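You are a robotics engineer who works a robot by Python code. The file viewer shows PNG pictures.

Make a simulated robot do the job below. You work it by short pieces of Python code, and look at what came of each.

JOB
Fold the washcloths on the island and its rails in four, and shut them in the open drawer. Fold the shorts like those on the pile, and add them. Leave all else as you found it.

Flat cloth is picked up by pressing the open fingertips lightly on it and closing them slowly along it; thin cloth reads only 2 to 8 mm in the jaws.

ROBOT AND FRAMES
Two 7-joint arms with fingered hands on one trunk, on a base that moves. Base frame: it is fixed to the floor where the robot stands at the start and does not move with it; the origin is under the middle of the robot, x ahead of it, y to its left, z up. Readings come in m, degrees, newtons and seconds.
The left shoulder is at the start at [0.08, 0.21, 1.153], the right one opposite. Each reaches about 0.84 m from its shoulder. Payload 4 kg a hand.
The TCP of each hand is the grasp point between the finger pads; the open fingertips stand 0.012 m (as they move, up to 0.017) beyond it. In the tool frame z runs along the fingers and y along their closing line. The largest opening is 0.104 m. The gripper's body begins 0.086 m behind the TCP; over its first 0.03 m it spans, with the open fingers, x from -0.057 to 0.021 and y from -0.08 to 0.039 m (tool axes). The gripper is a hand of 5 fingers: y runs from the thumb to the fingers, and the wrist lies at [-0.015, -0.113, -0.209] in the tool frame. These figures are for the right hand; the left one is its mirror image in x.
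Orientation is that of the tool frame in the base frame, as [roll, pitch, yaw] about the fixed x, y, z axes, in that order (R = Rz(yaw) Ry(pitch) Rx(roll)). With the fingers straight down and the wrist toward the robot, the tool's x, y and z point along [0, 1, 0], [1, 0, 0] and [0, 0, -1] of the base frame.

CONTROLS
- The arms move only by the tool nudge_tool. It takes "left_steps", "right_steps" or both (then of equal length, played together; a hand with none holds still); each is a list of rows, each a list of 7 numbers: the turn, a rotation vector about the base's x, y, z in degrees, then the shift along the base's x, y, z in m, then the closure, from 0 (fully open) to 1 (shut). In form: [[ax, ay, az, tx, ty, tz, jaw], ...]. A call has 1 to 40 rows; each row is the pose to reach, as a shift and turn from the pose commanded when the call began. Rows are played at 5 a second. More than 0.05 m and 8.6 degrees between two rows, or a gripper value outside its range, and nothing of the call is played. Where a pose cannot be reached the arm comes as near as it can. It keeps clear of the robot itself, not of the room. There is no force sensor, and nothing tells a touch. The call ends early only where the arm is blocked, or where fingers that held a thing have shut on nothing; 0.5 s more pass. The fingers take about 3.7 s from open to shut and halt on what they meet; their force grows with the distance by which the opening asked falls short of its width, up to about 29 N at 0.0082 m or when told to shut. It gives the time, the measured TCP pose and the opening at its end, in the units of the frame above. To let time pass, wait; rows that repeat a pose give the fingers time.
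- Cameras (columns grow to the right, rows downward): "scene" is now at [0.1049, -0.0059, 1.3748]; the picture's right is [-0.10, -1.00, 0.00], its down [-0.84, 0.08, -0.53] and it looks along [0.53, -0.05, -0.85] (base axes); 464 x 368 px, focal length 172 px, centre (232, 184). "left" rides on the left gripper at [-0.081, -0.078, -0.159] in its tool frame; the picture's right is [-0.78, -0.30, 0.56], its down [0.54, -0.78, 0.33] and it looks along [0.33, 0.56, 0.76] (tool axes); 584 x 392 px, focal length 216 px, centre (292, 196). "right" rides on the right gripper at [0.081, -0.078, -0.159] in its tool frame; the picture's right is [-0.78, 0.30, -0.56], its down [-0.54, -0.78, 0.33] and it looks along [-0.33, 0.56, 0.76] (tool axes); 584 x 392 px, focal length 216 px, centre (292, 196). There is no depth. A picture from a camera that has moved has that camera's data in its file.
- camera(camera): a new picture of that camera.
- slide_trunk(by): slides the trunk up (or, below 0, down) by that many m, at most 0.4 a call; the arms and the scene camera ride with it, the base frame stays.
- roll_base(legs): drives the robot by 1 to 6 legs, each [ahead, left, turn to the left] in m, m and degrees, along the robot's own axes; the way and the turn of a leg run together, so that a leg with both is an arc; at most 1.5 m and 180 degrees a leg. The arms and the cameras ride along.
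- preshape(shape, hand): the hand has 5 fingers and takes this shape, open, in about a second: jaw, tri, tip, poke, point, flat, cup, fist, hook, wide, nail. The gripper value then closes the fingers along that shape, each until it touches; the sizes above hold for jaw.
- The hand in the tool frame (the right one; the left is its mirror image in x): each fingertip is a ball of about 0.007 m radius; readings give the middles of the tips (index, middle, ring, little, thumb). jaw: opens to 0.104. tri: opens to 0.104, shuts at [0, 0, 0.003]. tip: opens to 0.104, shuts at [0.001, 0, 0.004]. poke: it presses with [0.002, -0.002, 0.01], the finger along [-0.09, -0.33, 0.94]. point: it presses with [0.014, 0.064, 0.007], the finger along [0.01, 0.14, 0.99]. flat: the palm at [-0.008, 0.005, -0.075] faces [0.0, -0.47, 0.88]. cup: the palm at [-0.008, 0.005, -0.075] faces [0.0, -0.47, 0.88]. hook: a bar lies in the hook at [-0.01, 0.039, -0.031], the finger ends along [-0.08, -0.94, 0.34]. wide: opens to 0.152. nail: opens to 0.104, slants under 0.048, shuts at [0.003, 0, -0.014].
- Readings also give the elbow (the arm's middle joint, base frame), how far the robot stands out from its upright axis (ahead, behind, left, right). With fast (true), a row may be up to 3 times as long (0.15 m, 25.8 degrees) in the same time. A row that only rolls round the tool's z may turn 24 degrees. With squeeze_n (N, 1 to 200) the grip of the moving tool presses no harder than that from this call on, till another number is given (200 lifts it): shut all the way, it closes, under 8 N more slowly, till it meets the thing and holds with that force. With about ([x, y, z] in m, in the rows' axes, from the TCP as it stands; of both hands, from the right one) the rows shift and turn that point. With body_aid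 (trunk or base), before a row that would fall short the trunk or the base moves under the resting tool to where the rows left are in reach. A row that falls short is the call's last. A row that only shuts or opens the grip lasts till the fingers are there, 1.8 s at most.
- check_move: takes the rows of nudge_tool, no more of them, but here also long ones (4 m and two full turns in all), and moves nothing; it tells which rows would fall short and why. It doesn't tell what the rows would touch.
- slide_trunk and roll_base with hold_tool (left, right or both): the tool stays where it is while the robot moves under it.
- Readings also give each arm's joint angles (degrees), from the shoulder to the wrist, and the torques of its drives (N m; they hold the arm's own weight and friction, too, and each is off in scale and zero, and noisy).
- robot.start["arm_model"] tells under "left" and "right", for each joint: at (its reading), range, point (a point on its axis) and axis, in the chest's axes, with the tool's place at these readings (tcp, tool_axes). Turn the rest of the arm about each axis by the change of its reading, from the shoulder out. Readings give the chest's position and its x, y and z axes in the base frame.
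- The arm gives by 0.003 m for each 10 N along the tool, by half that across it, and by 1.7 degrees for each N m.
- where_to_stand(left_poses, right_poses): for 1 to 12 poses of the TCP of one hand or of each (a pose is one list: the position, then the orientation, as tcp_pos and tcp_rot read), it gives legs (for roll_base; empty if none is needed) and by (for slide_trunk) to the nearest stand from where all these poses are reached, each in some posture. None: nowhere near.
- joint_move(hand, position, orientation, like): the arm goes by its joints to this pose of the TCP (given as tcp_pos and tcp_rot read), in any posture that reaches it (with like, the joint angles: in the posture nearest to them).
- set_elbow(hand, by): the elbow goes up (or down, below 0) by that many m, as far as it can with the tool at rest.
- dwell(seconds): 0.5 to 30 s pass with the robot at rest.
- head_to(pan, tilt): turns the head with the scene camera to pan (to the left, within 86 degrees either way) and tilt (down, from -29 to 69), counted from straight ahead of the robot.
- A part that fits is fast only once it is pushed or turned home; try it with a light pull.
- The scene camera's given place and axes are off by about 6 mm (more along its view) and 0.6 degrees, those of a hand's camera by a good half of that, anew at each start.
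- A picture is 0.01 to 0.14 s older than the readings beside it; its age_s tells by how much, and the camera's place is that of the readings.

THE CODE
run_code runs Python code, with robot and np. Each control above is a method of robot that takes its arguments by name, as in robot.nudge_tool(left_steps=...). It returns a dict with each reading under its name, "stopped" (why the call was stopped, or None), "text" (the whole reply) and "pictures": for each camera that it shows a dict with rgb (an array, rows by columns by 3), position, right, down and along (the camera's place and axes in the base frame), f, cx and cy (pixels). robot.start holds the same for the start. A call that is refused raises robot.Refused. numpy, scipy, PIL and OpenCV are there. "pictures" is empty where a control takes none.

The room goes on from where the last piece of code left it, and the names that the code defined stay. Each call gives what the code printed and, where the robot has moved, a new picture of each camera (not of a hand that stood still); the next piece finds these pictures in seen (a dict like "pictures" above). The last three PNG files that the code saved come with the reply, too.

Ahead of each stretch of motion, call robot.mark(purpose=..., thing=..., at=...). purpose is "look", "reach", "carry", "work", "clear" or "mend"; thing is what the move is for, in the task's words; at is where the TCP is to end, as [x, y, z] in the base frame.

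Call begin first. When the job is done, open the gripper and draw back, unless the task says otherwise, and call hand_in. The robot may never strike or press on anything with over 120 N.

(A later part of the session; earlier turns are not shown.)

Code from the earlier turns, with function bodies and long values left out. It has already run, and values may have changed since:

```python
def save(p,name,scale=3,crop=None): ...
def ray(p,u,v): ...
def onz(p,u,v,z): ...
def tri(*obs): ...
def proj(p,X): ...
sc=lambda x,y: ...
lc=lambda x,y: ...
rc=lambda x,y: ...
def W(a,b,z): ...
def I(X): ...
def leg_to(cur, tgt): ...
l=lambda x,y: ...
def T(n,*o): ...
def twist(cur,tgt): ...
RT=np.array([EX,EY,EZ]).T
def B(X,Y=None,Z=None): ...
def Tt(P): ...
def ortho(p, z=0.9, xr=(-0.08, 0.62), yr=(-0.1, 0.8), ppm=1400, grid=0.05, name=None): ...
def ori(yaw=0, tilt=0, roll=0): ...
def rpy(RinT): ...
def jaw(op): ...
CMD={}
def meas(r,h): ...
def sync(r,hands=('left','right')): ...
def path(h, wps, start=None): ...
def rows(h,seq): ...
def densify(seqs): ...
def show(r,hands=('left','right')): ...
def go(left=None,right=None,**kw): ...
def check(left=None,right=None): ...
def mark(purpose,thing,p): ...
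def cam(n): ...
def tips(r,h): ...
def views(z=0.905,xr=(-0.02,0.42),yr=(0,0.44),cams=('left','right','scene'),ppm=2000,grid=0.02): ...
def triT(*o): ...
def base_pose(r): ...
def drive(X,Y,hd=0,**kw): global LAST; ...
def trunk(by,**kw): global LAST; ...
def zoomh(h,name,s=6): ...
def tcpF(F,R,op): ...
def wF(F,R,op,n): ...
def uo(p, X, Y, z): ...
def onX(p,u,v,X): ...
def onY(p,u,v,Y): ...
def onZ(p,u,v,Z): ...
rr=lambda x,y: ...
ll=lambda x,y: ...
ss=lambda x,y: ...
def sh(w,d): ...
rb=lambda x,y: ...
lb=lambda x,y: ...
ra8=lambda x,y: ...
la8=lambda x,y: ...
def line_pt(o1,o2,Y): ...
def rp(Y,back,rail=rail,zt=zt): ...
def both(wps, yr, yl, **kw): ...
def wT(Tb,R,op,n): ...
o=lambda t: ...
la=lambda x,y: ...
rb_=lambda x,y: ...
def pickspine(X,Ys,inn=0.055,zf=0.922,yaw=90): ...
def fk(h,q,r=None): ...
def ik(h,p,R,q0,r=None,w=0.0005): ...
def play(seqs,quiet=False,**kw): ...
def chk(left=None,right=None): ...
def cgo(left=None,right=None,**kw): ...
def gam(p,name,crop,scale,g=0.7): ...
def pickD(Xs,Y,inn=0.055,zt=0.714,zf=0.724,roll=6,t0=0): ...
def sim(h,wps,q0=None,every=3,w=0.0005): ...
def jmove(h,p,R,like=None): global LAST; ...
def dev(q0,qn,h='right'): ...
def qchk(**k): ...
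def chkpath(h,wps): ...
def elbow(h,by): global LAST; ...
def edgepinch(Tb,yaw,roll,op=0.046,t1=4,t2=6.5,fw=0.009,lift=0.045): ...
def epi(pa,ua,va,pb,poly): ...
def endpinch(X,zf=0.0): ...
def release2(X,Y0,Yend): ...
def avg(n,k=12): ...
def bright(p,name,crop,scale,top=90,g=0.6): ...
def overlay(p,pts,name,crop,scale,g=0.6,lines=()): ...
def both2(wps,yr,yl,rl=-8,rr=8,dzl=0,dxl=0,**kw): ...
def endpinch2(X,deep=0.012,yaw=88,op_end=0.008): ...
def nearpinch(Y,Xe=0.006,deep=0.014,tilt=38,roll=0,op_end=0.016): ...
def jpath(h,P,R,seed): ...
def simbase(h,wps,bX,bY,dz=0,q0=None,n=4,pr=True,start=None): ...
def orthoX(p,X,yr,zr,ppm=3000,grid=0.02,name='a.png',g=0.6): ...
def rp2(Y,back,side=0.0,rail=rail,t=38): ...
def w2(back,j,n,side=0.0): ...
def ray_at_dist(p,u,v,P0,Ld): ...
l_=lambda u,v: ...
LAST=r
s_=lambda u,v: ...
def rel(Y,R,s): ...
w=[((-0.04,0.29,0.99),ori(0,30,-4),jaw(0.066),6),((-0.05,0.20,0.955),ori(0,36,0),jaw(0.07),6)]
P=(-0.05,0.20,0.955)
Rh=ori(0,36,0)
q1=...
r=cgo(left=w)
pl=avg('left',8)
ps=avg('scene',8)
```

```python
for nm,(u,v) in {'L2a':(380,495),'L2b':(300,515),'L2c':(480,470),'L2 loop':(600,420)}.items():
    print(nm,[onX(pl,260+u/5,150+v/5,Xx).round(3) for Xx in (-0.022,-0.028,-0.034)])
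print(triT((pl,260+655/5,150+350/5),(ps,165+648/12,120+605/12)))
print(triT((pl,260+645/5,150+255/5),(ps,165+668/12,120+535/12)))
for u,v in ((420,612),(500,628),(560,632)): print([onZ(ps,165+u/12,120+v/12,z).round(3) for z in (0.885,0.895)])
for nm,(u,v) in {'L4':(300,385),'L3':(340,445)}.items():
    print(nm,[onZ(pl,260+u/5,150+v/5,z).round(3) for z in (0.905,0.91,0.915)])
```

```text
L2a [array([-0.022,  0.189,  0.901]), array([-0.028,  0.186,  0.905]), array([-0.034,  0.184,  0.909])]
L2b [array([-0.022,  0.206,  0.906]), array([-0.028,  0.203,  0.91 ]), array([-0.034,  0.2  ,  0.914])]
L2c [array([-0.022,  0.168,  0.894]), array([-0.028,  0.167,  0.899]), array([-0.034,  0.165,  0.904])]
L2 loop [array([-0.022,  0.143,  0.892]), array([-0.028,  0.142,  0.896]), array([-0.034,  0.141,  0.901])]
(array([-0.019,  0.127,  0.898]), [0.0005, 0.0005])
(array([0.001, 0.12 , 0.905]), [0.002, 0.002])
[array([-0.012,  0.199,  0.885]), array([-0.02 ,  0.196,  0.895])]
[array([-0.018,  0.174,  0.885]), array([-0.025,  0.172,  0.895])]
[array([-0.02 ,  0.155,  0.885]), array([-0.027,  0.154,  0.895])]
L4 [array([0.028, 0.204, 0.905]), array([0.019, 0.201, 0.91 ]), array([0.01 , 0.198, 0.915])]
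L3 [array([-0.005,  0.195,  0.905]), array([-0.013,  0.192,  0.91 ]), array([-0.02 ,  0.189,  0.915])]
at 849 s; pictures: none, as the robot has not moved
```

```python
def wTF(Tb,F,Y,n,yaw=0,roll=0):
    d=np.array(F)-np.array(Tb); t=np.degrees(np.arctan2(d[1],d[0])); op=np.hypot(*d)-0.015
    R=ori(yaw,t,roll); c=(np.array(F)+np.array(Tb))/2
    p=np.array([c[0],Y,c[1]])-R.apply([0,0,0.0035])
    return (p,R,jaw(op),n)
Y=0.182
app=[wTF((-0.05,0.888),(0.02,0.94),Y+0.004,4),wTF((-0.028,0.876),(0.042,0.931),Y,2),wTF((-0.006,0.875),(0.060,0.928),Y,3),wTF((-0.006,0.874),(0.058,0.9195),Y,3)]
for w in app: print(w[0].round(3),(1-w[2])*0.104)
mark('reach','purple washcloth',app[-1][0])
r=cgo(left=app); print(tips(r,'left').round(4))
pl=avg('left',8); gam(pl,'a.png',(240,150,440,330),5,0.55)
```

```text
[-0.017  0.186  0.917] 0.07220091742636653
[0.005 0.182 0.906] 0.07402246907382432
[0.025 0.182 0.904] 0.06964632301523797
[0.024 0.182 0.9  ] 0.06352547357386645
left T [0.023  0.1818 0.9008] err mm [-1.  -0.2  1.2] rot err [ 0.2 -0.1 -0.2] open 0.0628 q [  73.   14. -105.  114.  -33.  -52.   46.] elbow [-0.41  0.37  0.89]
[[ 0.057   0.1758  0.9198]
 [ 0.0564  0.1931  0.9203]
 [ 0.0548  0.209   0.9233]
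 [ 0.0483  0.2235  0.9334]
 [-0.0065  0.1818  0.8763]]
at 852 s; pictures: scene, left, a.png
```

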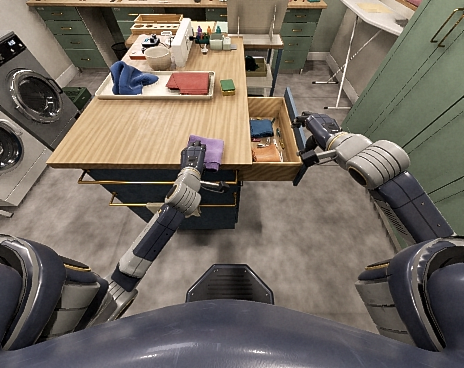

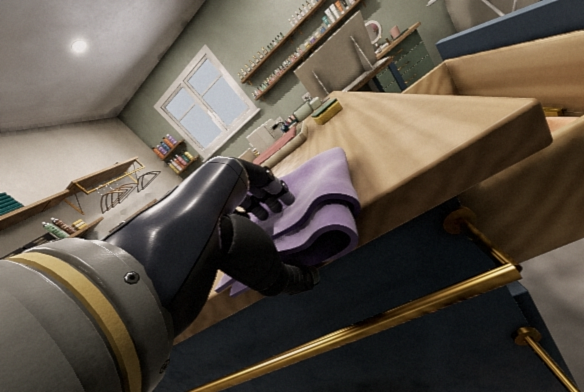

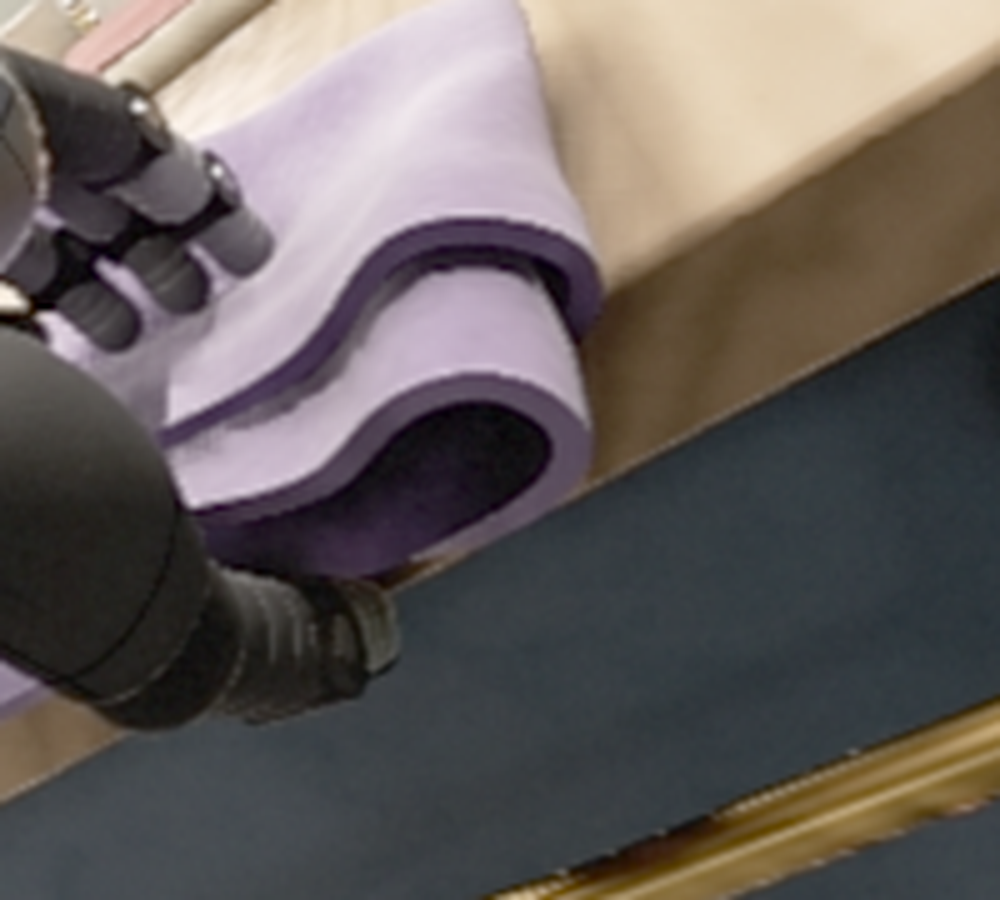

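```python
w=[wTF((-0.010,0.884),(0.050,0.9195),Y,3),wTF((-0.013,0.890),(0.035,0.9195),Y,5)]
r=cgo(left=w); print(tips(r,'left').round(4))
pl=avg('left',8); gam(pl,'a.png',(220,150,420,330),5,0.5)
ps=avg('scene',8); gam(ps,'b.png',(165,120,245,195),12,0.8)
```

```text
left T [0.0082 0.182  0.9088] err mm [-1.   0.   1.1] rot err [-0.1 -0.1 -0.1] open 0.0345 q [  73.   11. -103.  118.  -28.  -57.   38.] elbow [-0.41  0.35  0.88]
[[ 0.0317  0.1762  0.9195]
 [ 0.0313  0.1928  0.92  ]
 [ 0.0285  0.2107  0.9211]
 [ 0.0235  0.2242  0.9325]
 [-0.003   0.1806  0.9007]]
at 855 s; pictures: scene, left, a.png, b.png
```

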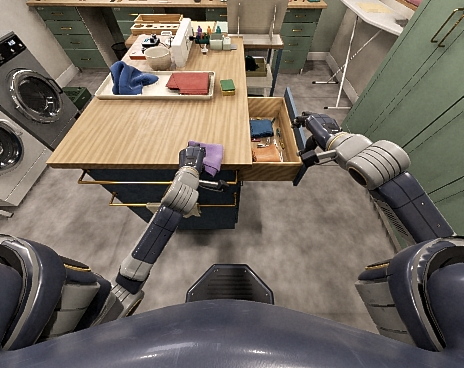

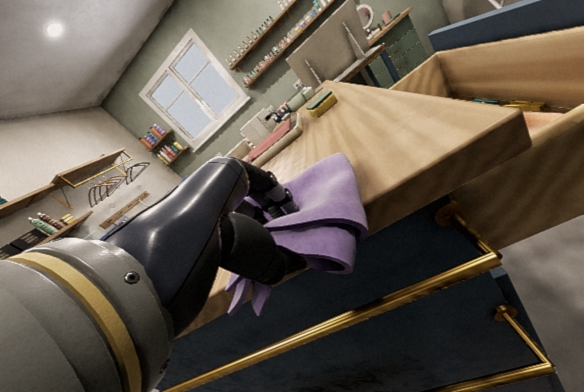

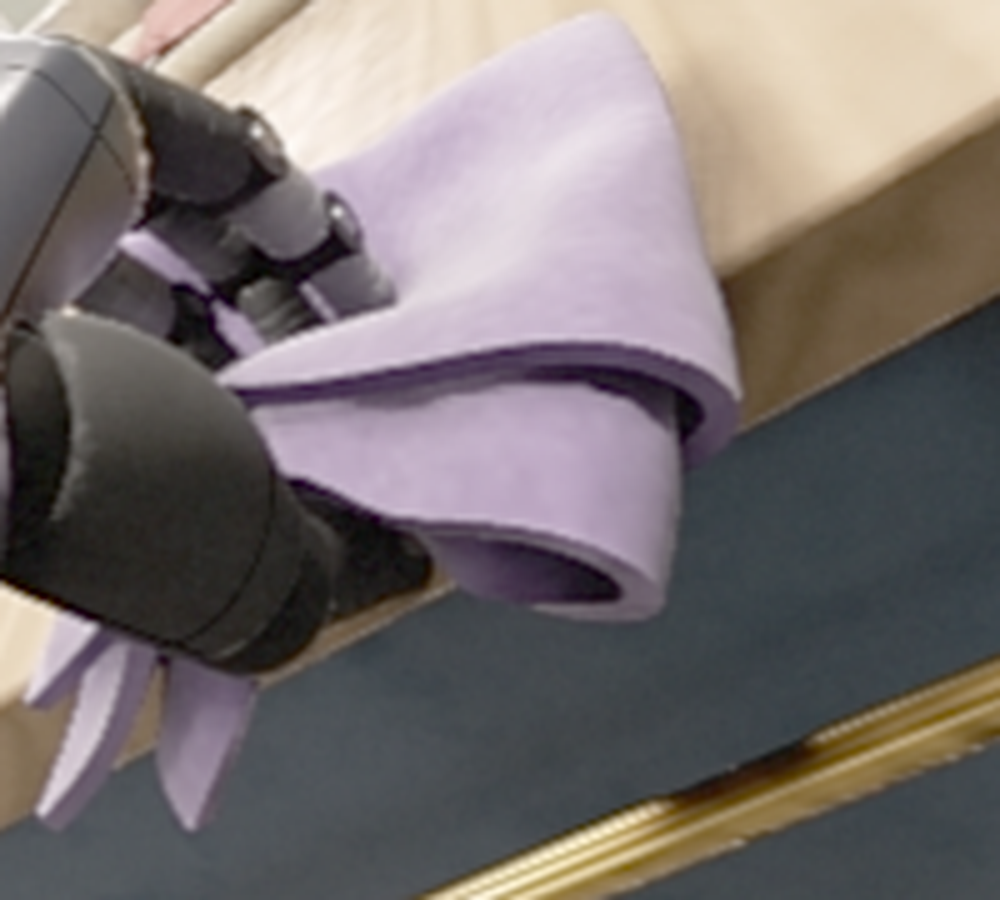

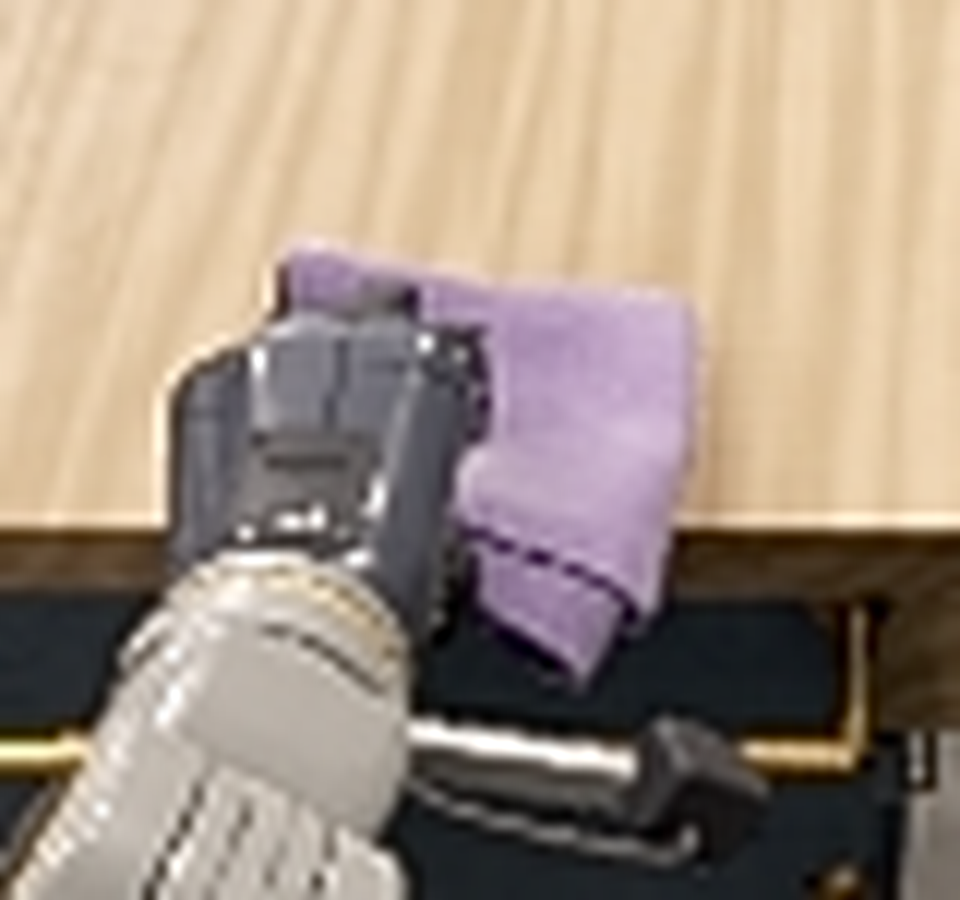

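```python
w1=wTF((-0.004,0.903),(0.027,0.9235),Y,2); w2=wTF((-0.001,0.909),(0.021,0.9255),Y,3)
w=[w1,w2,(w2[0],w2[1],1,2),(None,None,1,1),((0.028,Y,0.955),ori(0,36,0),1,4)]
r=cgo(left=w,squeeze_n=12); print(tips(r,'left').round(4))
pl=avg('left',8); gam(pl,'a.png',(200,150,420,350),5,0.5)
pr=avg('right',6); gam(pr,'b.png',(0,0,200,200),5,0.6)
```

```text
left T [0.0274 0.1828 0.9544] err mm [-0.6  0.8 -0.6] rot err [ 0.2 -0.1 -0.2] open 0.015 q [ 49.  15. -79. 119. -26. -61.  38.] elbow [-0.38  0.36  0.89]
[[0.0426 0.177  0.9605]
 [0.0425 0.1938 0.9607]
 [0.0373 0.2109 0.9596]
 [0.0309 0.2247 0.9731]
 [0.0227 0.1815 0.95  ]]
at 858 s; pictures: scene, left, a.png, b.png
```

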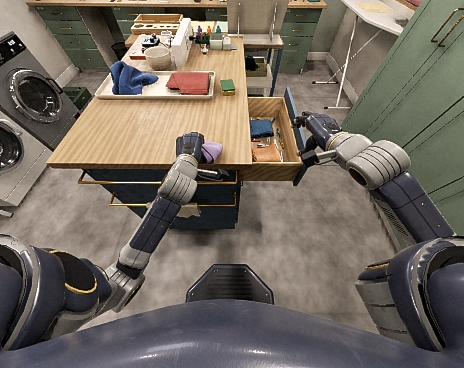

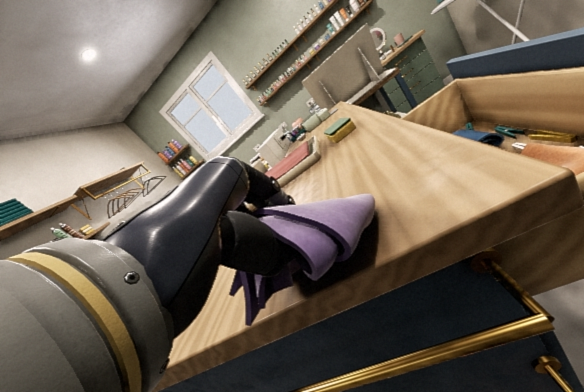

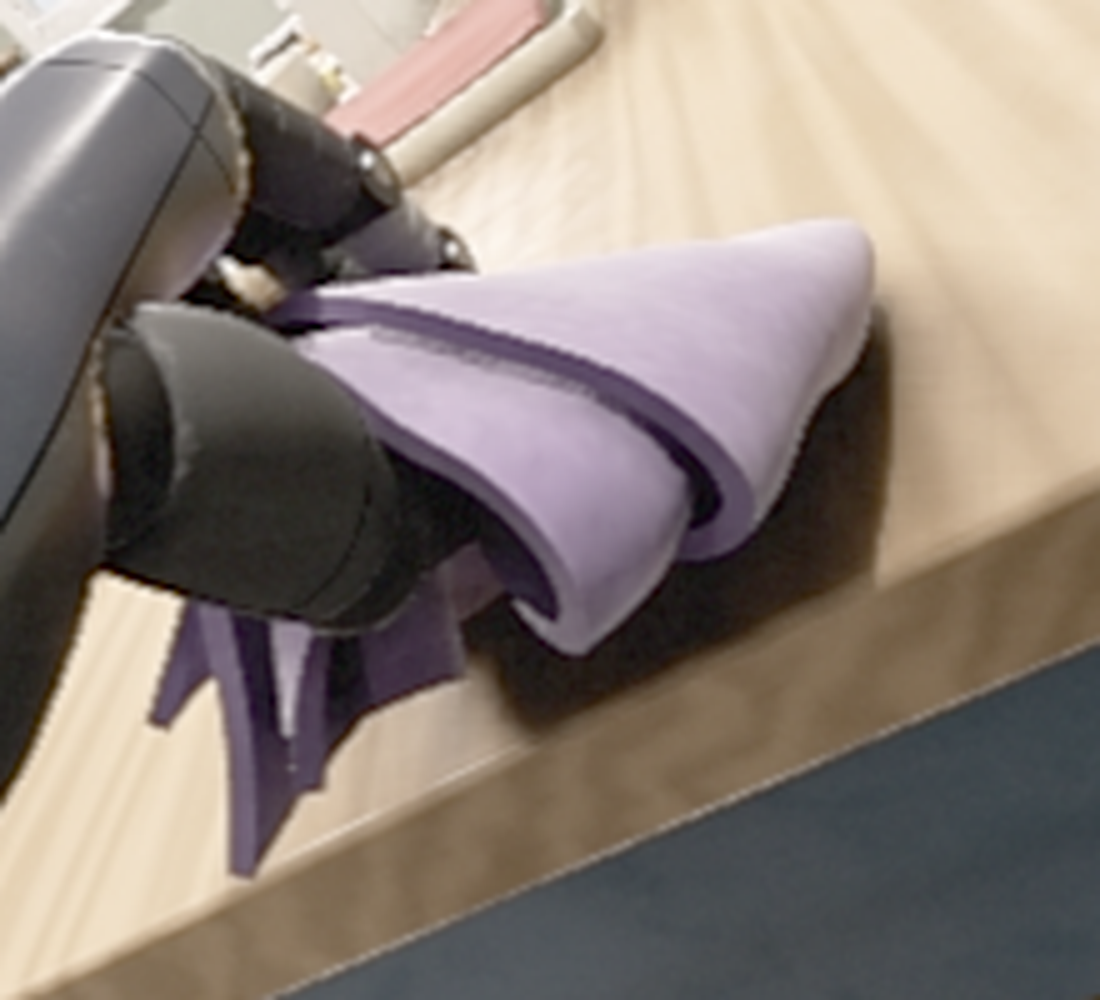

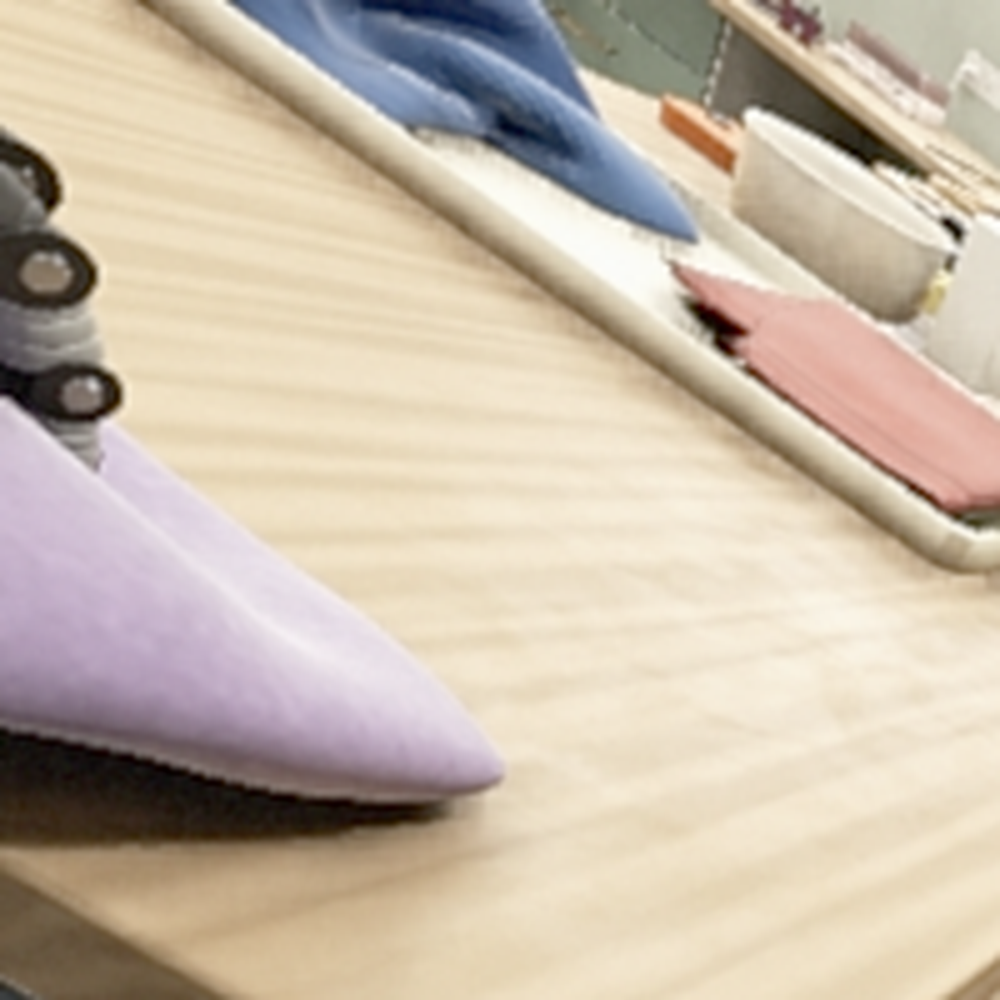

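```python
mark('carry','purple washcloth',(0.44,-0.092,0.77))
r=cgo(left=[((0.062,Y-0.002,1.02),ori(0,35,0),1,5),((0.10,Y-0.005,1.065),ori(0,36,0),1,5)]); show(r,('left',))
pl=avg('left',8); gam(pl,'a.png',(200,150,420,370),5,0.5)
pr=avg('right',6); gam(pr,'b.png',(0,0,250,200),4,0.6)
```

```text
left T [0.0997 0.1768 1.0647] err mm [-0.3 -0.2 -0.3] rot err [-0.1  0.1 -0.1] open 0.015 q [ 24.  49. -55. 110.  -4. -79.  42.] elbow [-0.22  0.39  0.97]
left T [0.0997 0.1768 1.0647] err mm [-0.3 -0.2 -0.3] rot err [-0.1  0.1 -0.1] open 0.015 q [ 24.  49. -55. 110.  -4. -79.  42.] elbow [-0.22  0.39  0.97]
at 861 s; pictures: scene, left, a.png, b.png
```

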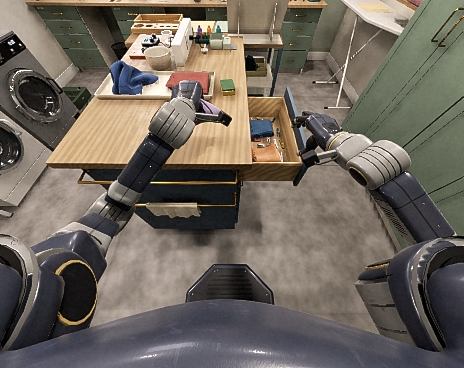

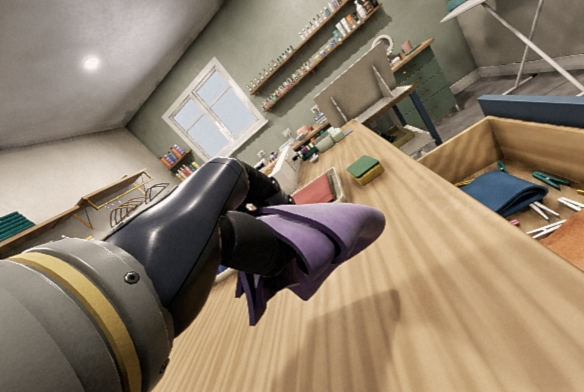

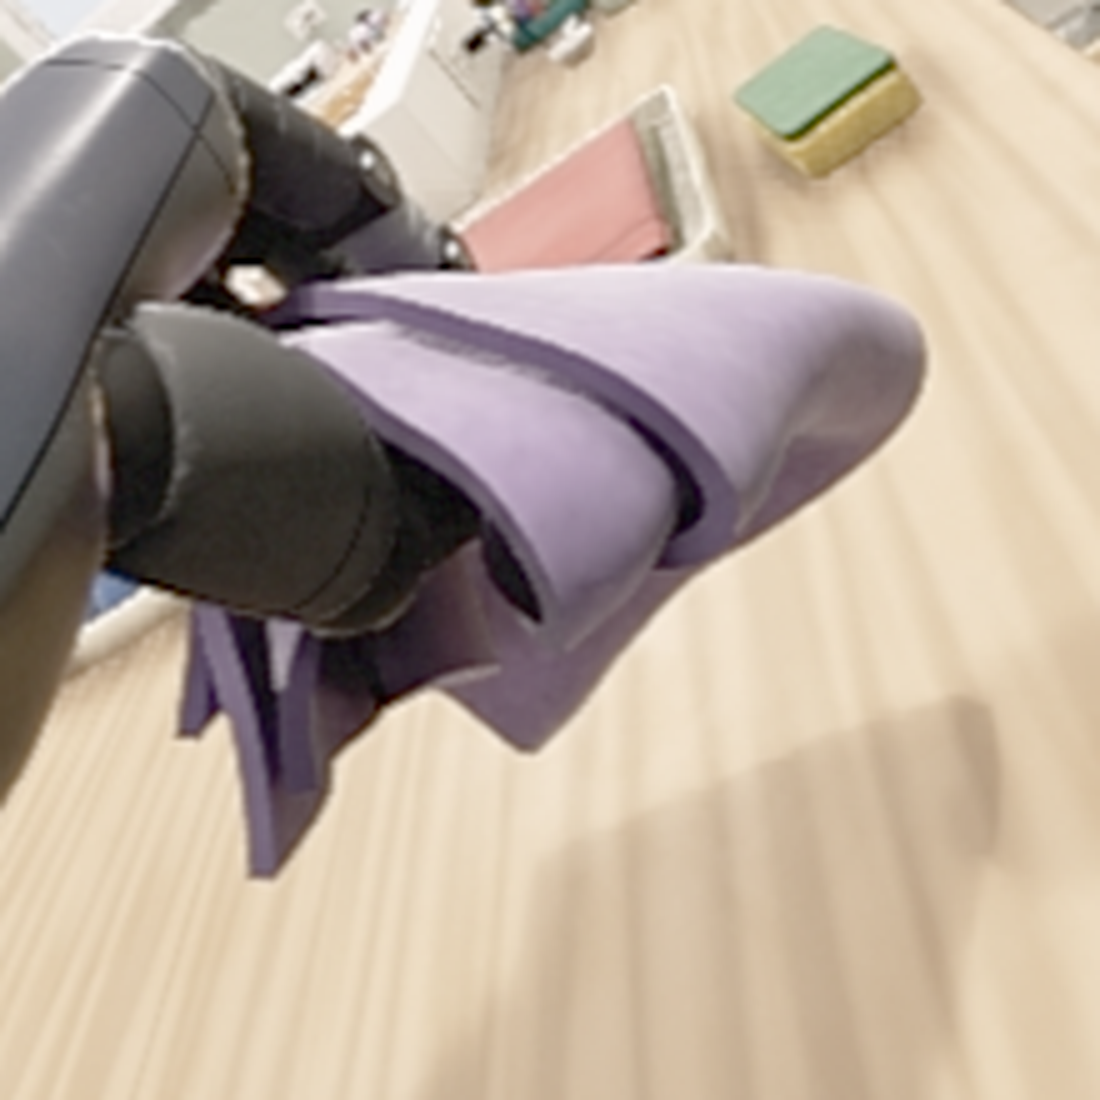

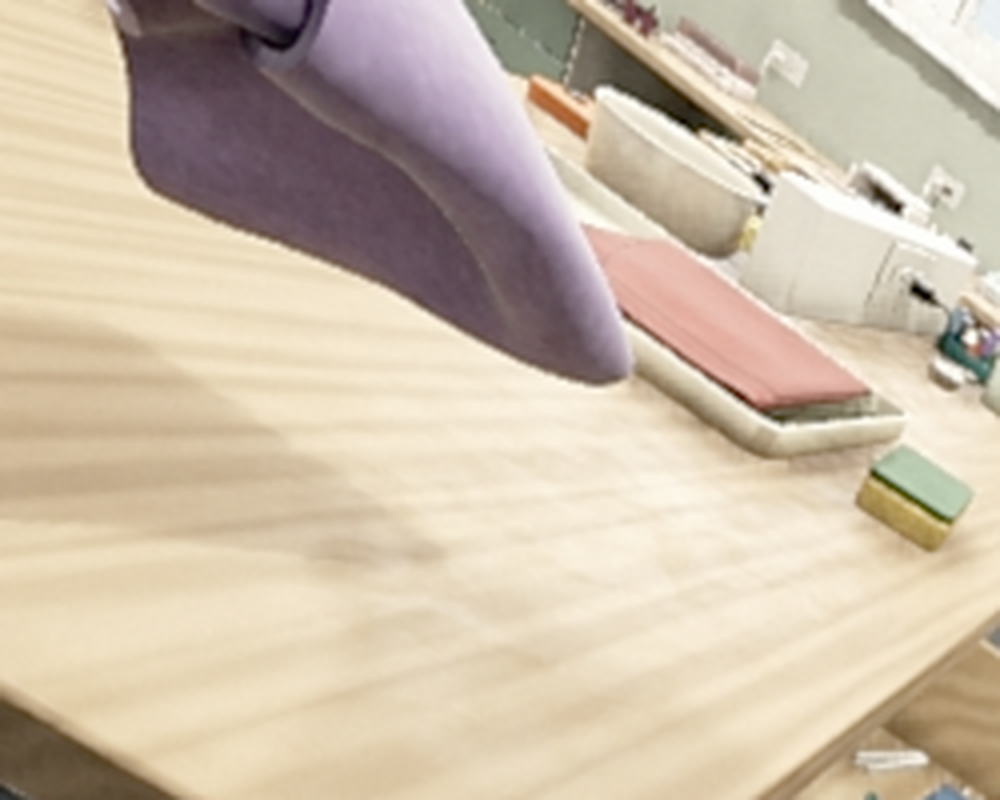

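```python
r=drive(-0.29,-0.175)
r=drive(-0.29,-0.44,hold_tool='left'); show(r)
pl=avg('left',6); save(pl,'a.png',2)
ps=avg('scene',6); gam(ps,'b.png',(60,60,260,220),5,0.7)
```

```text
base [-0.292 -0.179 -0.4  ] None
base [-0.287 -0.446 -0.1  ] None
left T [ 0.3015 -0.0962  1.0647] err mm [0. 0. 0.] rot err [0. 0. 0.] open 0.015 q [ 64.  47. -46. 105.  40. -59.   4.] elbow [-0.13 -0.04  0.96]
right T [ 0.2009 -0.6503  1.0299] err mm [0. 0. 0.] rot err [0. 0. 0.] open 0.0685 q [ 77.  58. -80. 129.  34. -58.  38.] elbow [-0.18 -0.91  1.01]
at 870 s; pictures: scene, right, left, a.png, b.png
```

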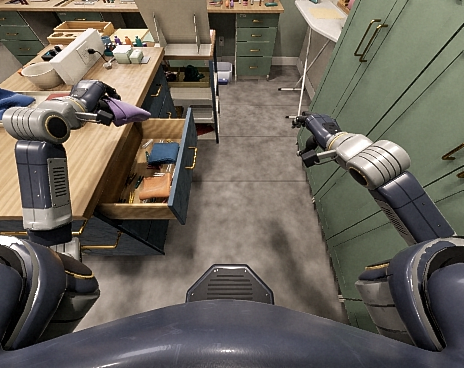

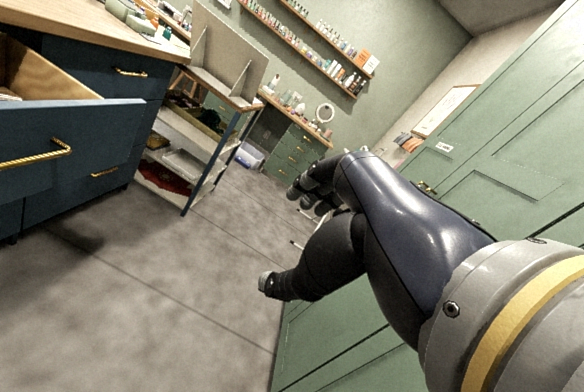

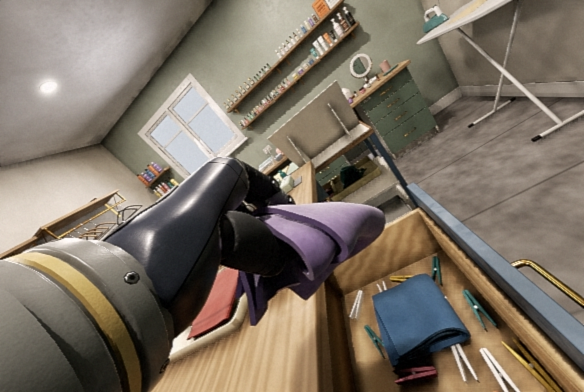

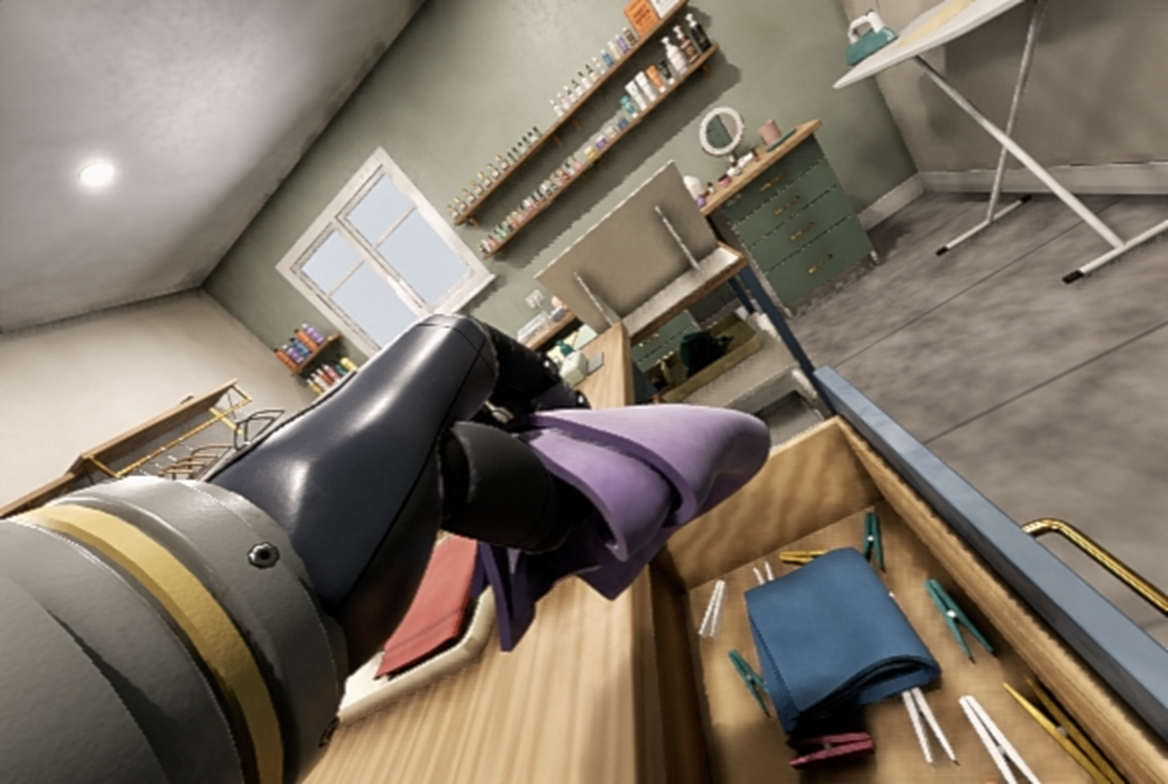

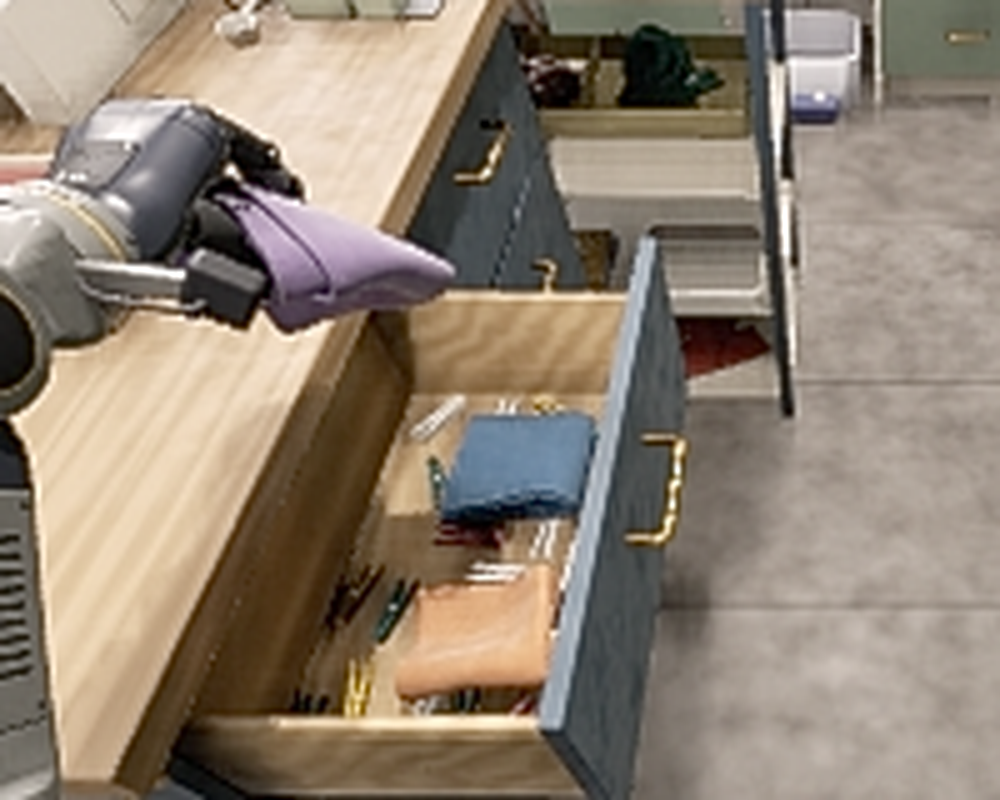

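```python
c1,e=triT((pl,768/2,432/2),(ps,60+455/5,60+272/5)); print(c1,e,c1-CMD['left'][0])
for d in (0.22,0.25,0.28,0.31): print(d,(ray_at_dist(pl,611/2,598/2,d) if False else None))
o,d=ray(pl,611/2,598/2); o=Tt(o); d=RT.T@d; d/=np.linalg.norm(d)
for s in np.arange(0.2,0.34,0.02): P=o+d*s; print((P-CMD['left'][0]).round(3),np.linalg.norm(P-CMD['left'][0]).round(3),np.linalg.norm(P-c1).round(3))
for nm,(u,v) in {'farL':(745,592),'farR':(858,548),'nearR':(942,672),'nearL':(785,735)}.items(): print(nm,onZ(pl,u/2,v/2,0.71).round(3))
print('edge',onZ(pl,640/2,700/2,0.9).round(3),onZ(pl,632/2,500/2,0.9).round(3),'front',onZ(pl,1100/2,650/2,0.865).round(3))
Yl=-0.092
lay=[((0.39,Yl,0.96),ori(4,40,6),1,6),((0.452,Yl,0.835),ori(4,42,6),1,7),((0.448,Yl,0.808),ori(4,41,6),1,3),((0.435,Yl,0.786),ori(4,37,6),1,3),((0.42,Yl,0.765),ori(4,31,6),1,3),((0.409,Yl,0.744),ori(4,25,6),1,3)]
bp=base_pose(LAST); simbase('left',lay,bp[0],bp[1]); print(chkpath('left',lay))
```

```text
[ 0.338 -0.167  1.014] [0.002, 0.002] [ 0.0365 -0.0708 -0.0507]
0.22 None
0.25 None
0.28 None
0.31 None
[-0.031  0.017 -0.04 ] 0.053 0.111
[-0.018  0.026 -0.052] 0.061 0.111
[-0.005  0.036 -0.064] 0.074 0.115
[ 0.007  0.045 -0.077] 0.089 0.122
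[ 0.02   0.055 -0.089] 0.106 0.132
[ 0.033  0.064 -0.101] 0.124 0.144
[ 0.045  0.074 -0.113] 0.142 0.158
[ 0.058  0.083 -0.125] 0.161 0.173
farL [ 0.516 -0.033  0.71 ]
farR [ 0.51  -0.165  0.71 ]
nearR [ 0.379 -0.166  0.71 ]
nearL [ 0.37  -0.029  0.71 ]
edge [ 0.312 -0.007  0.9  ] [ 0.51  -0.007  0.9  ] front [ 0.285 -0.23   0.865]
[ 0.39  -0.092  0.96 ] [ 49.  37. -46.  84.  10. -34.  12.] 0.0 elb [-0.11 -0.1   0.93] wr [ 0.17 -0.11  1.05] fore@.095 [-0.111  1.016]
[ 0.452 -0.092  0.835] [ 31.  37. -31.  51.  -3.  -6.  17.] 0.0 elb [-0.07 -0.14  0.93] wr [ 0.23 -0.11  0.91] fore@.095 [-0.128  0.92 ]
[ 0.448 -0.092  0.808] [ 29.  36. -29.  47.  -4.  -2.  17.] 0.0 elb [-0.07 -0.15  0.92] wr [ 0.23 -0.11  0.89] fore@.095 [-0.13   0.906]
[ 0.435 -0.092  0.786] [ 32.  36. -34.  48.  -2.  -6.  17.] 0.0 elb [-0.08 -0.14  0.92] wr [ 0.22 -0.11  0.89] fore@.095 [-0.126  0.901]
[ 0.42  -0.092  0.765] [ 36.  36. -42.  49.   4. -12.  16.] 0.0 elb [-0.08 -0.13  0.93] wr [ 0.22 -0.11  0.89] fore@.095 [-0.12   0.902]
[ 0.409 -0.092  0.744] [ 37.  38. -46.  48.   9. -17.  14.] 0.0 elb [-0.08 -0.12  0.93] wr [ 0.22 -0.11  0.89] fore@.095 [-0.116  0.905]
(True, 'every row is in reach\nleft fingertips at the last pose, as now bent (base frame): [[0.69, -0.082, 0.747], [0.706, -0.077, 0.749], [0.72, -0.')
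at 870 s; pictures: scene
```

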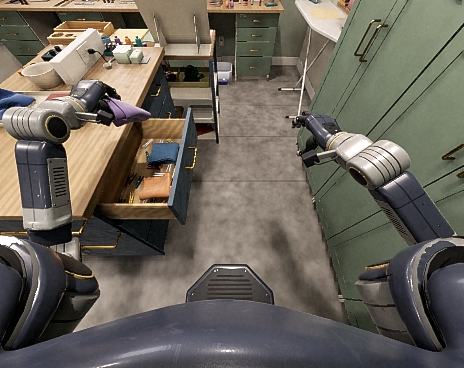

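```python
Yl=-0.096
r=cgo(left=[((0.40,Yl,0.96),ori(4,42,6),1,6),((0.468,Yl,0.832),ori(4,46,6),1,8)]); show(r,('left',))
pl=avg('left',6); gam(pl,'a.png',(200,140,500,392),4,0.55)
ps=avg('scene',6); gam(ps,'b.png',(110,100,220,215),8,0.7)
```

```text
left T [ 0.4682 -0.0964  0.8326] err mm [ 0.2 -0.4  0.6] rot err [ 0.1  0.2 -0.2] open 0.015 q [ 24.  37. -20.  45. -10.   2.  18.] elbow [-0.06 -0.16  0.92]
left T [ 0.4682 -0.0964  0.8326] err mm [ 0.2 -0.4  0.6] rot err [ 0.1  0.2 -0.2] open 0.015 q [ 24.  37. -20.  45. -10.   2.  18.] elbow [-0.06 -0.16  0.92]
at 874 s; pictures: scene, left, a.png, b.png
```

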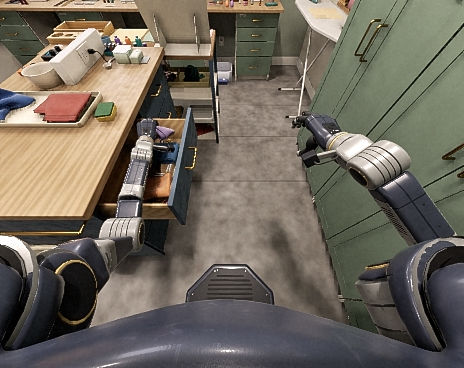

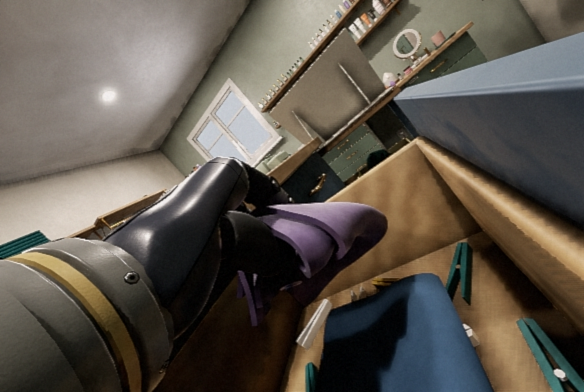

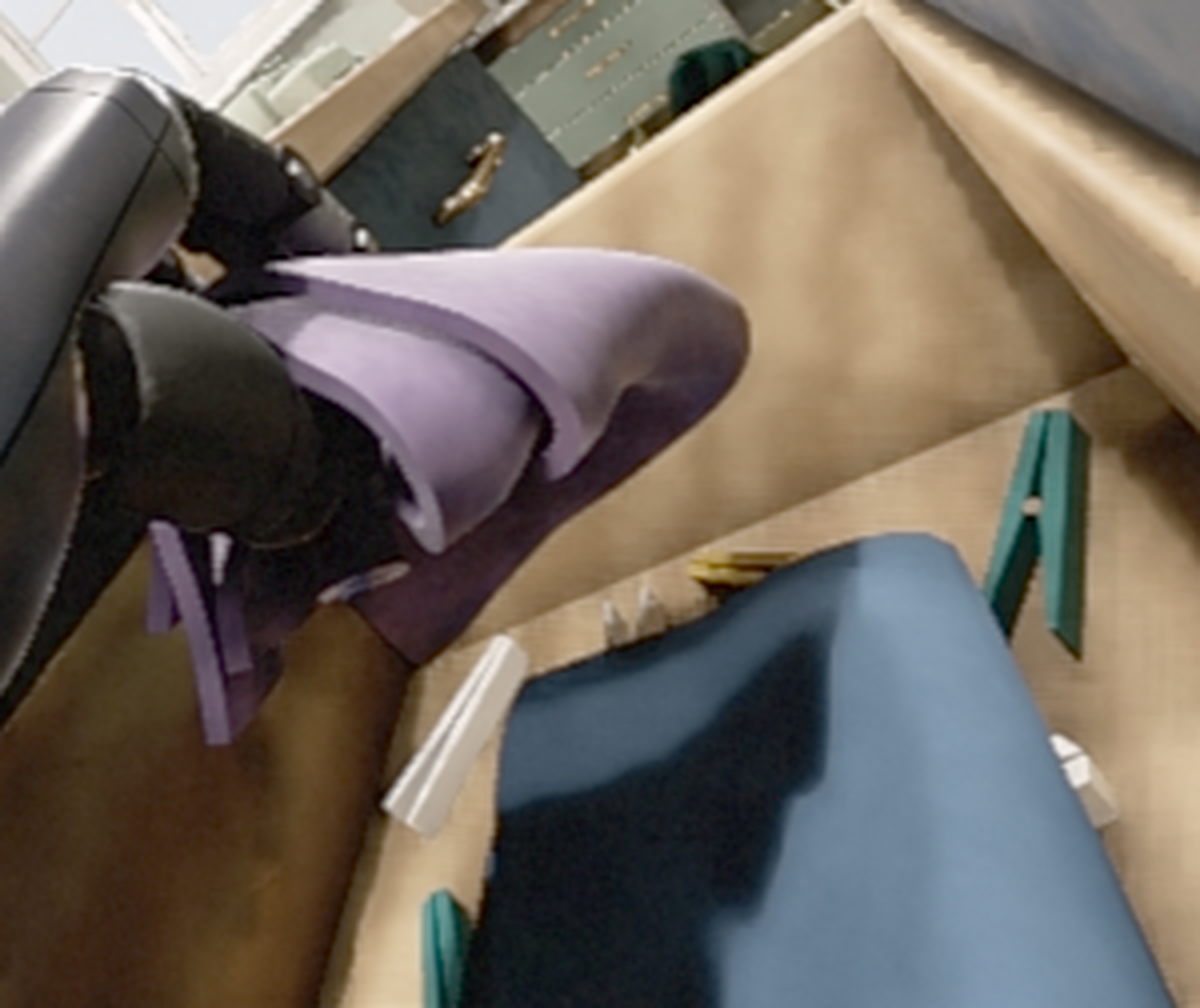

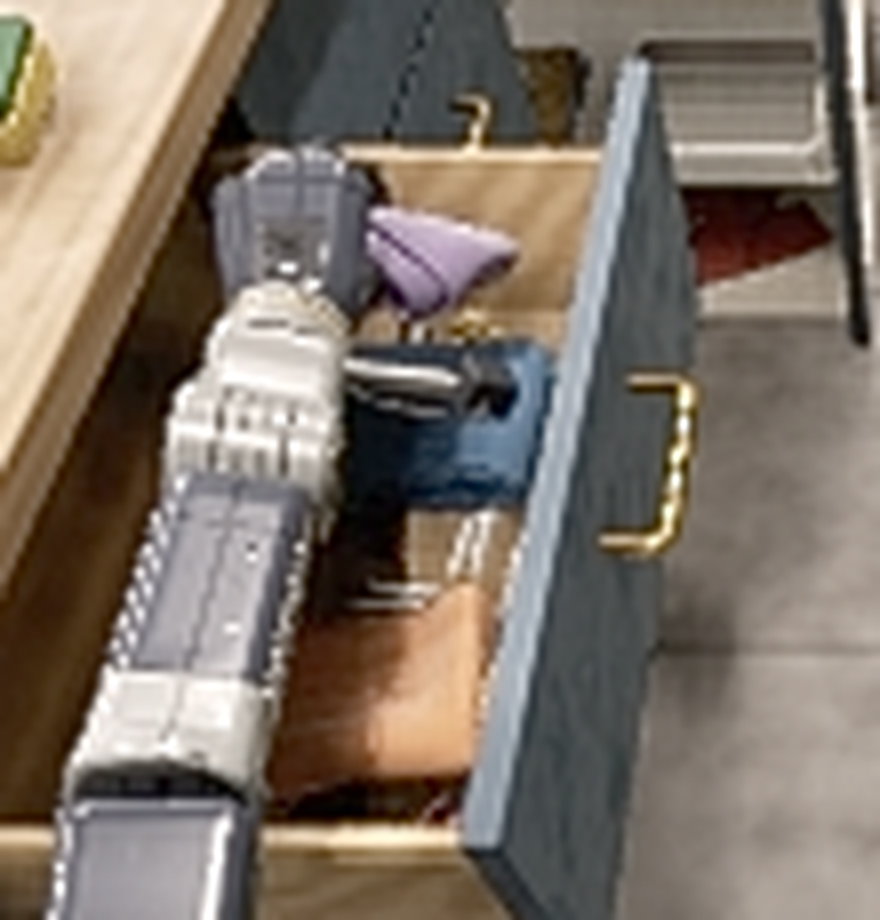

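```python
r=cgo(left=[((0.467,Yl,0.803),ori(4,44,6),1,3),((0.458,Yl,0.780),ori(4,40,6),1,3),((0.441,Yl,0.761),ori(4,34,6),1,3),((0.422,Yl,0.746),ori(4,27,6),1,3)]); show(r,('left',)); print(tips(r,'left').round(3))
pl=avg('left',6); gam(pl,'a.png',(200,140,500,392),4,0.55)
ps=avg('scene',6); gam(ps,'b.png',(110,100,220,215),8,0.7)
```

```text
left T [ 0.4214 -0.0963  0.7471] err mm [-0.6 -0.3  1.1] rot err [-0.1 -0.1  0.1] open 0.0145 q [ 37.  39. -49.  47.   2. -14.  24.] elbow [-0.07 -0.12  0.94]
left T [ 0.4214 -0.0963  0.7471] err mm [-0.6 -0.3  1.1] rot err [-0.1 -0.1  0.1] open 0.0145 q [ 37.  39. -49.  47.   2. -14.  24.] elbow [-0.07 -0.12  0.94]
[[ 0.437 -0.101  0.751]
 [ 0.435 -0.084  0.751]
 [ 0.428 -0.068  0.753]
 [ 0.421 -0.055  0.768]
 [ 0.416 -0.098  0.743]]
at 877 s; pictures: scene, left, a.png, b.png
```

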